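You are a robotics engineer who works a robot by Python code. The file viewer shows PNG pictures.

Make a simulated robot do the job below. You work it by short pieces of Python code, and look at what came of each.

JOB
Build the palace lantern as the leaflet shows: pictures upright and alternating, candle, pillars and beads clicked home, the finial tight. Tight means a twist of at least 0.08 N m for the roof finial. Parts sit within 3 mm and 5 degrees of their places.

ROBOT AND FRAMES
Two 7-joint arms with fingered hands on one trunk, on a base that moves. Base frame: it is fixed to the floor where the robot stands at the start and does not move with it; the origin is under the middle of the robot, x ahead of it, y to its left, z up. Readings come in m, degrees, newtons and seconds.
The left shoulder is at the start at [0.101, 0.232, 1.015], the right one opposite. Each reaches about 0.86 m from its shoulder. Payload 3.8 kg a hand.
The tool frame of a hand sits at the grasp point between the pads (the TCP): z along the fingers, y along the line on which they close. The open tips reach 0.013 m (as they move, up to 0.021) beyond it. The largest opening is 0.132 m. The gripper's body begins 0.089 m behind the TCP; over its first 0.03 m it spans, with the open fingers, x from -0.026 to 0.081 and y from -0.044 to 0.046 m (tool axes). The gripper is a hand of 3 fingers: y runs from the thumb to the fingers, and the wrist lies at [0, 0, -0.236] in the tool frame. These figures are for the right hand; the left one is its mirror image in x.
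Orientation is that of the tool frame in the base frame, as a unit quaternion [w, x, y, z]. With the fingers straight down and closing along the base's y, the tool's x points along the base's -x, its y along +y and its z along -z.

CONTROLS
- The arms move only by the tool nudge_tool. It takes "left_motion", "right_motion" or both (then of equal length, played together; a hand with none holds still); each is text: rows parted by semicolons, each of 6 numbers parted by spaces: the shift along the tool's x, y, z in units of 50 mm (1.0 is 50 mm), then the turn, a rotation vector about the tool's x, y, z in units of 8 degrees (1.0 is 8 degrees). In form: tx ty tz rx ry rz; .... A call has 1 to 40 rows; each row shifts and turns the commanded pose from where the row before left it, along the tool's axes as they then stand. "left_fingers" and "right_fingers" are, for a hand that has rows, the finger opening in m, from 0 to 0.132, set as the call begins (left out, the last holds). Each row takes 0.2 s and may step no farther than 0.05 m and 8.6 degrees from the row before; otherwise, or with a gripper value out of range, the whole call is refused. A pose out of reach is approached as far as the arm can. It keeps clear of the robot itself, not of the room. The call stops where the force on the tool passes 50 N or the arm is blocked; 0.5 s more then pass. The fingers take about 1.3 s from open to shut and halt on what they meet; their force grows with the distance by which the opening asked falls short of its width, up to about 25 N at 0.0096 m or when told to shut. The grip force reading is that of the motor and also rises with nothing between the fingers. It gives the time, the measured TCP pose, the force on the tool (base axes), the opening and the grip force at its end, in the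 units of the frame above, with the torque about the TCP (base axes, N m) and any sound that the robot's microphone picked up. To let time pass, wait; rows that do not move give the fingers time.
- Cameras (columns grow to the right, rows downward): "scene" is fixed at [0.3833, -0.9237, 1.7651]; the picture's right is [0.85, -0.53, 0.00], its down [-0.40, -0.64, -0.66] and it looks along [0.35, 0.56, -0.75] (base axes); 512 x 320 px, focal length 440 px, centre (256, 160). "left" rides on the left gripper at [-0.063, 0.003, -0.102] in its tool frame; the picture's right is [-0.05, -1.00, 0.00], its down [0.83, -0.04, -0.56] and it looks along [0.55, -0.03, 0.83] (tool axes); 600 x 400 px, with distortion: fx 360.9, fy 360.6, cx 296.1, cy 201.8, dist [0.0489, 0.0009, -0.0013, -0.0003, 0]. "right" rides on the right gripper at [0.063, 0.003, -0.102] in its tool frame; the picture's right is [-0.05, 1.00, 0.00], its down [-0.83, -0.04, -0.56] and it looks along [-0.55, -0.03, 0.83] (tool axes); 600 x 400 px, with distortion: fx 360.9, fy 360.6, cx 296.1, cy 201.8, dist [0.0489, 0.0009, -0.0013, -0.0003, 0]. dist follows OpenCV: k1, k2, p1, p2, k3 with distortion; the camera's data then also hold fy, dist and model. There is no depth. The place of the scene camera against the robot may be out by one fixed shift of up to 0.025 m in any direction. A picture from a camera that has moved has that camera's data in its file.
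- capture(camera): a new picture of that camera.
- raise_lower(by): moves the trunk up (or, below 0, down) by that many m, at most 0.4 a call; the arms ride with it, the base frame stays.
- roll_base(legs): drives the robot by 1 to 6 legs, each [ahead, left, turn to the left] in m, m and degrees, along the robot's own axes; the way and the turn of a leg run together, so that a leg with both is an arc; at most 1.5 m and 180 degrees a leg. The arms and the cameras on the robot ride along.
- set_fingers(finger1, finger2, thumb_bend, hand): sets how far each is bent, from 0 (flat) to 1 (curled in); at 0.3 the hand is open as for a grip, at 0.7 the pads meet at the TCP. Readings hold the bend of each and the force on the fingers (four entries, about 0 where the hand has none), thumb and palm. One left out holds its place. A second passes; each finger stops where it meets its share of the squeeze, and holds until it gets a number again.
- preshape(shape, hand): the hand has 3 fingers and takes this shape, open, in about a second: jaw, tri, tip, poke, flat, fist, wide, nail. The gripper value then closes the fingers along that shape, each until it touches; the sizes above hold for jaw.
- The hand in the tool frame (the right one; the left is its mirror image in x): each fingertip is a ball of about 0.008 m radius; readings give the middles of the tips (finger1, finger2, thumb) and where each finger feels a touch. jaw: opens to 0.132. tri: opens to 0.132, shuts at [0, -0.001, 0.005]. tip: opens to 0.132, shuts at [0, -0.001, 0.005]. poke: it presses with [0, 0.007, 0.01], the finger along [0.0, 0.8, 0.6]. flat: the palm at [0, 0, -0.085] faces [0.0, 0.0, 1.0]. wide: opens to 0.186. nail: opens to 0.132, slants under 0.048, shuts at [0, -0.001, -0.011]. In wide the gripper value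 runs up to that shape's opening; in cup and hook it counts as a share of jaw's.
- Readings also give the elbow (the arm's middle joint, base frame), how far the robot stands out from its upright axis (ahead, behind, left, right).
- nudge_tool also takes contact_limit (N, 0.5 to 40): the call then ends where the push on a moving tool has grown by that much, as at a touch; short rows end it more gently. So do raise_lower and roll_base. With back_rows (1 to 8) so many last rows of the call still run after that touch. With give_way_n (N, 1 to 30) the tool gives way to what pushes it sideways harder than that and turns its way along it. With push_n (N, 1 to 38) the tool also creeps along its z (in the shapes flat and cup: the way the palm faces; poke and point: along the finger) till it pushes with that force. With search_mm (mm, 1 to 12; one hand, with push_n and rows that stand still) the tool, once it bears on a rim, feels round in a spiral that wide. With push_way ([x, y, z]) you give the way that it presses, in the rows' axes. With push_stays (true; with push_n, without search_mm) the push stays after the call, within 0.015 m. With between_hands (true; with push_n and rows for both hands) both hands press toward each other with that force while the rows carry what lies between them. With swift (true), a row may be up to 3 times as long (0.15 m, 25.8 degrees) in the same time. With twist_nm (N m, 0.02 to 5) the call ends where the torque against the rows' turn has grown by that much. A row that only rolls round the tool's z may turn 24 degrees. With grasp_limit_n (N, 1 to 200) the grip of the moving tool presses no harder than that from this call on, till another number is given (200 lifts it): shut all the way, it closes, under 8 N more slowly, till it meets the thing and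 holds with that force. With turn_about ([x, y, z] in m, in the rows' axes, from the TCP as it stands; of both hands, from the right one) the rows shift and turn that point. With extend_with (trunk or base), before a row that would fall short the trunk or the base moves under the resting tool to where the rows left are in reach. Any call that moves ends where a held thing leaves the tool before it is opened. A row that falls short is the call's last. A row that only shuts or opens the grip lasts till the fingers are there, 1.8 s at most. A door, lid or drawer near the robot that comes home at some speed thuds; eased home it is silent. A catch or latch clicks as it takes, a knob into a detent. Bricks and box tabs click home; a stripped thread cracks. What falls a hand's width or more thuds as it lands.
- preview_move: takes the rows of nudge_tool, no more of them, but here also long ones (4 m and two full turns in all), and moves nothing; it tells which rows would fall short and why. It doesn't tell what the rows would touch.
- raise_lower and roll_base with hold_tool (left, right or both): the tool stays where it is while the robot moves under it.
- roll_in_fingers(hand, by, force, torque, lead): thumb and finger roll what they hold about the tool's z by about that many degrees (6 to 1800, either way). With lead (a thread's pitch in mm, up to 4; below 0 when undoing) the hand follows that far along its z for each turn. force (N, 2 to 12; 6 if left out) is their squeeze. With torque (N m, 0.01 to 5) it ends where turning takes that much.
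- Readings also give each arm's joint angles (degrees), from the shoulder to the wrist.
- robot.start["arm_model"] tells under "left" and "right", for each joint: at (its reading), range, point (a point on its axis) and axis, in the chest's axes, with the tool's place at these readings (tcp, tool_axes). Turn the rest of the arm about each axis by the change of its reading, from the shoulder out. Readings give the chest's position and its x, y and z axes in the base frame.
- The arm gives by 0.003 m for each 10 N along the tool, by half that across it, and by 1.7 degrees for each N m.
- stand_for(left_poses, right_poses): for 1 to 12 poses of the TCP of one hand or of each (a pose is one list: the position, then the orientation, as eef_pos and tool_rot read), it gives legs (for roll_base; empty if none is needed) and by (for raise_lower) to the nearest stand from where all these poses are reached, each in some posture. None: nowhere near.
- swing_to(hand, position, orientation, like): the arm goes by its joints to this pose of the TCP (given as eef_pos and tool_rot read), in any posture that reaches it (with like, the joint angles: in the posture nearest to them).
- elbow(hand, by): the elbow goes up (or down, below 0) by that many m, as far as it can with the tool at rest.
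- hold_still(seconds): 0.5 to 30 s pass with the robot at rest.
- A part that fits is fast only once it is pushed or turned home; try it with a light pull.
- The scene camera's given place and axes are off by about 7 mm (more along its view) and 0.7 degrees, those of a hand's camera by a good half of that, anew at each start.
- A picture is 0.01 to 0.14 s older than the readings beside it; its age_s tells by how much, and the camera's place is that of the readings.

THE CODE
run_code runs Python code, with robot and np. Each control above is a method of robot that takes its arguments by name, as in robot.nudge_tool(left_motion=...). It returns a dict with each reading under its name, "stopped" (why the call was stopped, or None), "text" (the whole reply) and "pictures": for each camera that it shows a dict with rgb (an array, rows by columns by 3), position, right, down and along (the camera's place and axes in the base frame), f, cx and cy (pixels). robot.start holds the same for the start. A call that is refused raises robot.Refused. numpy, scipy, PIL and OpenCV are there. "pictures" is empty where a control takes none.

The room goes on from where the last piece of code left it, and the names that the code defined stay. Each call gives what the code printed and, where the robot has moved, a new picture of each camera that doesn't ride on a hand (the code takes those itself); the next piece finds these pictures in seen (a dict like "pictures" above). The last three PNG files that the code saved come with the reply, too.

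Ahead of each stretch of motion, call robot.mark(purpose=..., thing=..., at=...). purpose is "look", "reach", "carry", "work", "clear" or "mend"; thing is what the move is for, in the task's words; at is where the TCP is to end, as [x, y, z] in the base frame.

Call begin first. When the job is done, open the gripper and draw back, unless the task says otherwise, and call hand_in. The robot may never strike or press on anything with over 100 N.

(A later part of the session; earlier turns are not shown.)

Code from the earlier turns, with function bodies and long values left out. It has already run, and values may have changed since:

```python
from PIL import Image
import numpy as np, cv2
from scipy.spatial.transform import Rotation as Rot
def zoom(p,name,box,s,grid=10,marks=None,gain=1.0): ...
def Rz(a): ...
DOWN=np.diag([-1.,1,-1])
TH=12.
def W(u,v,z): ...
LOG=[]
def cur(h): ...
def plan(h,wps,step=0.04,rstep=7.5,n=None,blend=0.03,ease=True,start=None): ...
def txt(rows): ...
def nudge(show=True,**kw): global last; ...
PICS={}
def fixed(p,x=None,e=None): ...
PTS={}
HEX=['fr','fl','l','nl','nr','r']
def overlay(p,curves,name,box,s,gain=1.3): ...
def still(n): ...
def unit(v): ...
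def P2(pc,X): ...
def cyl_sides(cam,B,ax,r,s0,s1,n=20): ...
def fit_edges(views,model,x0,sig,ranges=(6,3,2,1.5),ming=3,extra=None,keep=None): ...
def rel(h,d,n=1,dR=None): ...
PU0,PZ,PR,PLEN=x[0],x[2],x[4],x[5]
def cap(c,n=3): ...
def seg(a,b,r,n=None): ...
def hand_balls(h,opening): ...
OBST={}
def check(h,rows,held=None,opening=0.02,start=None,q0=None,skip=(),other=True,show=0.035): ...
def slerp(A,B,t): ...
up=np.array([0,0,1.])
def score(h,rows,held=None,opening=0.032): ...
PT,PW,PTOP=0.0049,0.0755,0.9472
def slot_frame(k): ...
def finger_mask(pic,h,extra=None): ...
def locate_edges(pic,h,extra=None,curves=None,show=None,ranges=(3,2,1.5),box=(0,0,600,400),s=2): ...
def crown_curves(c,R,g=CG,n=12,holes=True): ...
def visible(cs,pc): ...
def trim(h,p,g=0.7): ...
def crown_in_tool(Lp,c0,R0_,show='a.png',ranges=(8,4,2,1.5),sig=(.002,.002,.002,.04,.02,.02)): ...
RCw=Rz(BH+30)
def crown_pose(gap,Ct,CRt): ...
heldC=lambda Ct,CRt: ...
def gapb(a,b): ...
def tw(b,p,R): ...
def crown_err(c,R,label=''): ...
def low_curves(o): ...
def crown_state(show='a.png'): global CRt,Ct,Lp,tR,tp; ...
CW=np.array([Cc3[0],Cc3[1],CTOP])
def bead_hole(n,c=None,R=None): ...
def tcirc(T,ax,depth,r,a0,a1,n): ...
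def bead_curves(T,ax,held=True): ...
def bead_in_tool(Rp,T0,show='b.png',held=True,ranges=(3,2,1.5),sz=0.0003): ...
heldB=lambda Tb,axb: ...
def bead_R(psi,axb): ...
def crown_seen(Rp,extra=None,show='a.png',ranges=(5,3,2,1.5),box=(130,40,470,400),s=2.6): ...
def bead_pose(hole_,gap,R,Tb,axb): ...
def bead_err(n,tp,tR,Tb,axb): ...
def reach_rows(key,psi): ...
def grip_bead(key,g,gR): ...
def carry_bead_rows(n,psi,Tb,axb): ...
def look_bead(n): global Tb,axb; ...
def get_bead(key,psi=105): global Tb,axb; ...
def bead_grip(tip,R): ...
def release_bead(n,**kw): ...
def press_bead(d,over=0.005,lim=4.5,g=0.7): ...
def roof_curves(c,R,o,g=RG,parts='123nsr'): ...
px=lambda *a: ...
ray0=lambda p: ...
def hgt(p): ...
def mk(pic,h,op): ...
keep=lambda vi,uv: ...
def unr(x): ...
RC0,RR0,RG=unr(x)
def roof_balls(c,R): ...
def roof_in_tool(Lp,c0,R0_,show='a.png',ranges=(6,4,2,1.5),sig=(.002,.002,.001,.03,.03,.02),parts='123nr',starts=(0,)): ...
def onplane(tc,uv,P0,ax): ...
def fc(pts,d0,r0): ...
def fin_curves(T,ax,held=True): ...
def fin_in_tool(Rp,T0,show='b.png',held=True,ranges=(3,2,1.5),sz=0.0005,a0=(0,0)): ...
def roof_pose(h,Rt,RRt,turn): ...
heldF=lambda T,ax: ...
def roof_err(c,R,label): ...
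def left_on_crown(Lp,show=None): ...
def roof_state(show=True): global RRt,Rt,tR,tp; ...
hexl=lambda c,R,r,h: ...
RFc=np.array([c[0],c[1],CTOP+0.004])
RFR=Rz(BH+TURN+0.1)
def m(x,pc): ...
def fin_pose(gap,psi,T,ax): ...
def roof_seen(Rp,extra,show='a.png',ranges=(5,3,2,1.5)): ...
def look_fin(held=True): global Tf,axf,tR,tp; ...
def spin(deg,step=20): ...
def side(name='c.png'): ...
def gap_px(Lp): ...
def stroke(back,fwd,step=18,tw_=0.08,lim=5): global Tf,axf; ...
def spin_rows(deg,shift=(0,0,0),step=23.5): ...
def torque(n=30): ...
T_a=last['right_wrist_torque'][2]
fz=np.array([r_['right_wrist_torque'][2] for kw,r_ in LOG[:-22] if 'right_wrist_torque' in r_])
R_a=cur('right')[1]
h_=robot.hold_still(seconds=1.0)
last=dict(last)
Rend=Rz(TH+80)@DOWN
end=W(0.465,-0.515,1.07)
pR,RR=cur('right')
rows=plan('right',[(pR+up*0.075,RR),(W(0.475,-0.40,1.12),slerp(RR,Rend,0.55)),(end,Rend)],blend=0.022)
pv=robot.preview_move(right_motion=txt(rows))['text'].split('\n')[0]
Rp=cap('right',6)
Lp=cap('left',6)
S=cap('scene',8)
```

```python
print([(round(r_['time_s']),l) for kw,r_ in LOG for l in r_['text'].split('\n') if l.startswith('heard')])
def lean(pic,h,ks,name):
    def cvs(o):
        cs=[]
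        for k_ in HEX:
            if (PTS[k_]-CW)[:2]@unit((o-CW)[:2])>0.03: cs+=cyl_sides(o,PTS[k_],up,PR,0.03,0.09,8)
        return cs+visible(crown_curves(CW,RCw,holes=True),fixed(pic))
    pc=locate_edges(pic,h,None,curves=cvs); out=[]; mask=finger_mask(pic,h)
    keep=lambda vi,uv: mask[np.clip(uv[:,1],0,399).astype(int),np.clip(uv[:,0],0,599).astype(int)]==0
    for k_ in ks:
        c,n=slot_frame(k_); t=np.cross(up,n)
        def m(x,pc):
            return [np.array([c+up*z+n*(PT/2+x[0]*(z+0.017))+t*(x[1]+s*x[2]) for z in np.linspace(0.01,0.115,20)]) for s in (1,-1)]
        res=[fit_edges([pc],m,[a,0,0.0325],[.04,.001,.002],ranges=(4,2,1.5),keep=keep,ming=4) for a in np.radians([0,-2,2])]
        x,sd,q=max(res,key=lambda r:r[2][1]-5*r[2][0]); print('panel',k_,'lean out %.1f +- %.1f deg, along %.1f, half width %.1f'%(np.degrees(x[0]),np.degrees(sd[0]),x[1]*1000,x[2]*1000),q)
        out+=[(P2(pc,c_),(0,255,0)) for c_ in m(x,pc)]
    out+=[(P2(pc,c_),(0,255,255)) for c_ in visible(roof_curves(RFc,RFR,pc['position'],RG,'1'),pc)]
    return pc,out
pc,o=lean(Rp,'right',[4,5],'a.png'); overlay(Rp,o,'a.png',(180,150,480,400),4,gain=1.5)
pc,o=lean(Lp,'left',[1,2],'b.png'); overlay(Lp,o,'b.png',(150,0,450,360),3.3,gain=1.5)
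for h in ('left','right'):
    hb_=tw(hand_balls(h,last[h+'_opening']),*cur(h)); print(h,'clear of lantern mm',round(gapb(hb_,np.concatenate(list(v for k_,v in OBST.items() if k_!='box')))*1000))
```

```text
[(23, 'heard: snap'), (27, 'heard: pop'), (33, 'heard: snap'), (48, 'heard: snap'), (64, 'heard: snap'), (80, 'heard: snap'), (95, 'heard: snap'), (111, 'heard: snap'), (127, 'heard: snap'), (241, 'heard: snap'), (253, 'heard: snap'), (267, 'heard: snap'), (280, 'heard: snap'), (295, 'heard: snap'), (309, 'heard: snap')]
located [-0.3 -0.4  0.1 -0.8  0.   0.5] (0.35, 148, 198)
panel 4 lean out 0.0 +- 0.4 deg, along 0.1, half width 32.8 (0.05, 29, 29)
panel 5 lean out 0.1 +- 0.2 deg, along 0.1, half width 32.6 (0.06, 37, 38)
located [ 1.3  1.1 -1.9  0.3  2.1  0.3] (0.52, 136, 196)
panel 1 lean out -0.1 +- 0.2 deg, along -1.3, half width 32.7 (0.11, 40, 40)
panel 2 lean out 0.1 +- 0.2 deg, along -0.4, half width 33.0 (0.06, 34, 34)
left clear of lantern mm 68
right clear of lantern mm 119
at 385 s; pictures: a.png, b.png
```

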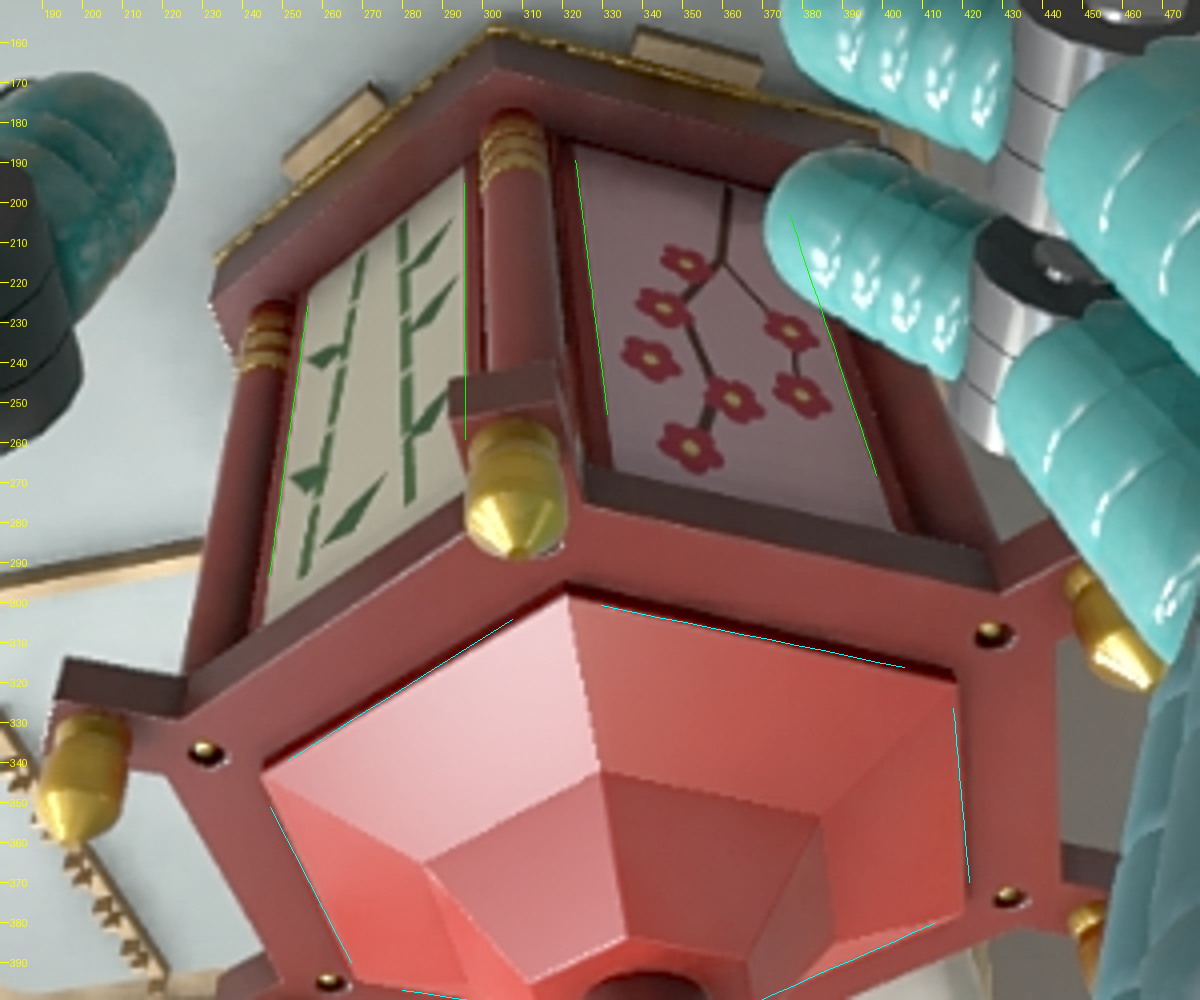

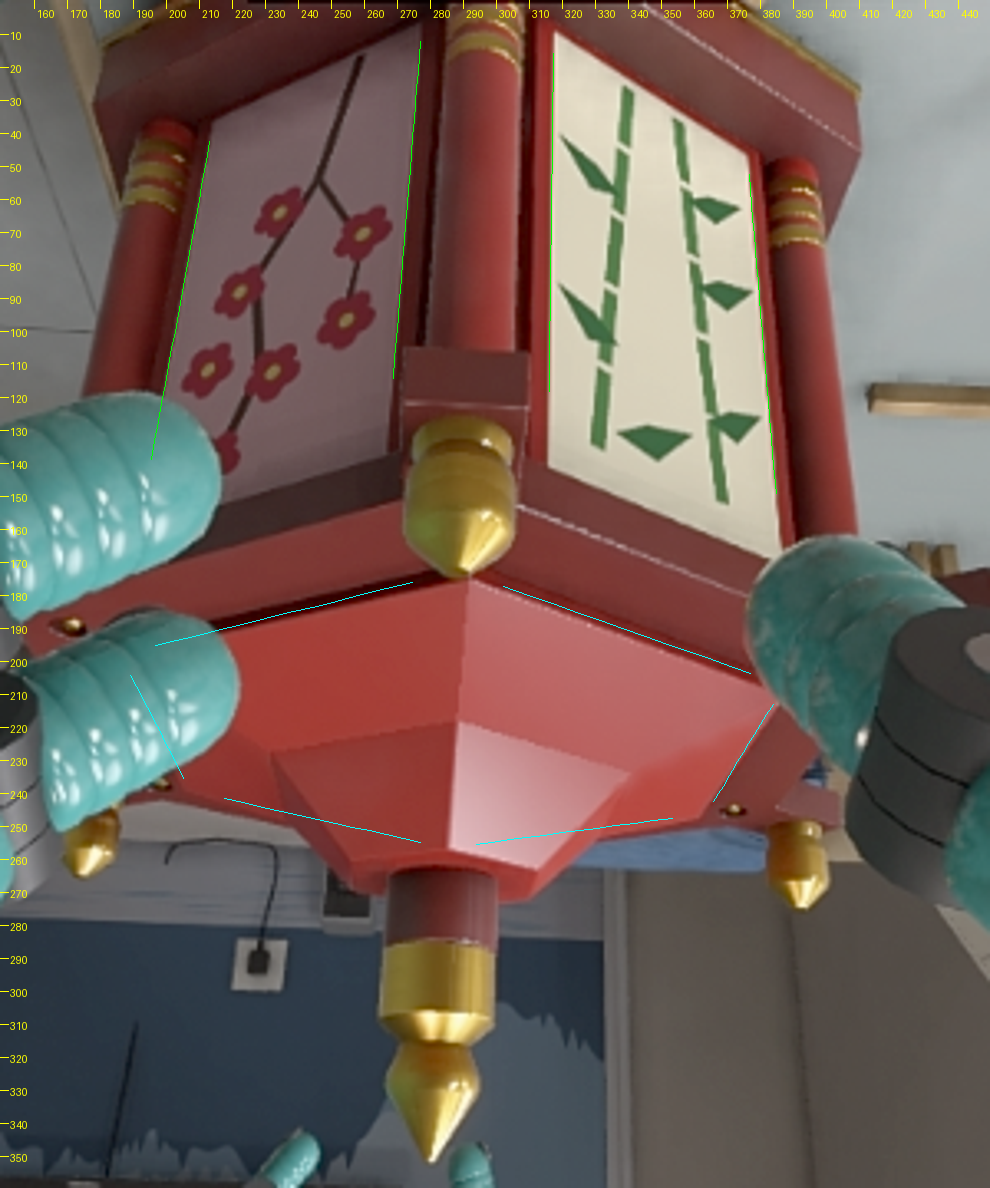

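```python
pL,RL=cur('left'); end=pL+W(0.01,0.055,0.04)
rows=plan('left',[(end,RL)],n=4); check('left',rows,opening=0.05); pv=robot.preview_move(left_motion=txt(rows))['text'].split('\n')[0]; print(pv); assert pv.startswith('every')
robot.mark(purpose='clear',thing='roof',at=end.tolist())
r=nudge(left_motion=txt(rows))
Lp=cap('left',4); Image.fromarray(Lp['rgb'][::-1,::-1]).resize((1200,800),Image.BICUBIC).save('a.png')
```

```text
4 rows; clear mm: {} | q [ 75. 101. -44. 113. -47.  80.  35.] elb [0.246 0.245 1.245] ikerr 0.0
every row is in reach
left p [0.4933 0.0838 1.0892] uv [ 0.4999 -0.0206] F [0.4, 0.2, -0.3] T [-0.01, -0.01, -0.02] open 0.0498 g 0.1 q [ 75 101 -44 113 -47  81  35] elb [0.246 0.246 1.241]
  >> left joints allow a turn about the tool's z of: [220.0, -140.0]
at 387 s; pictures: scene, a.png
```

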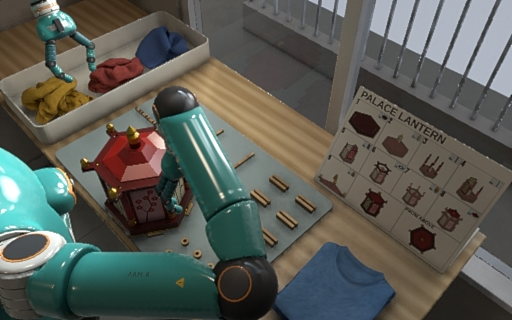

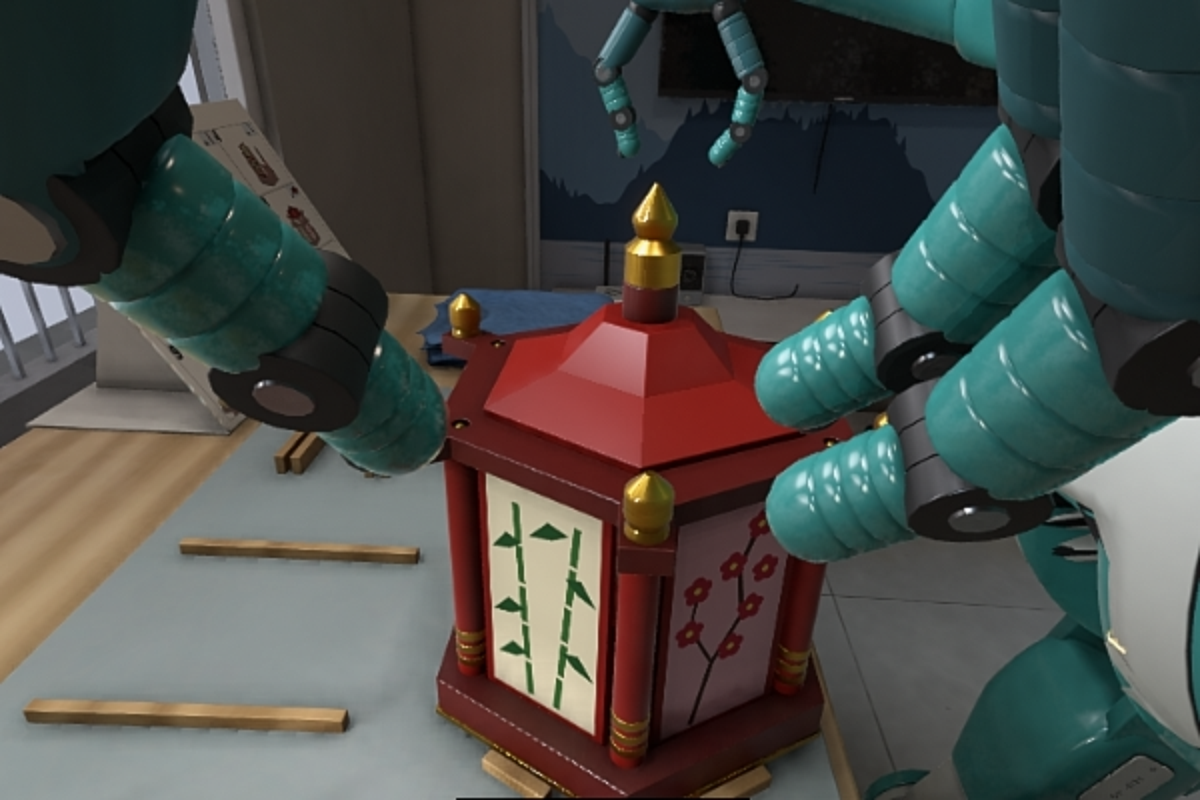

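Request:
hand_in()

```text
Handed in.
```

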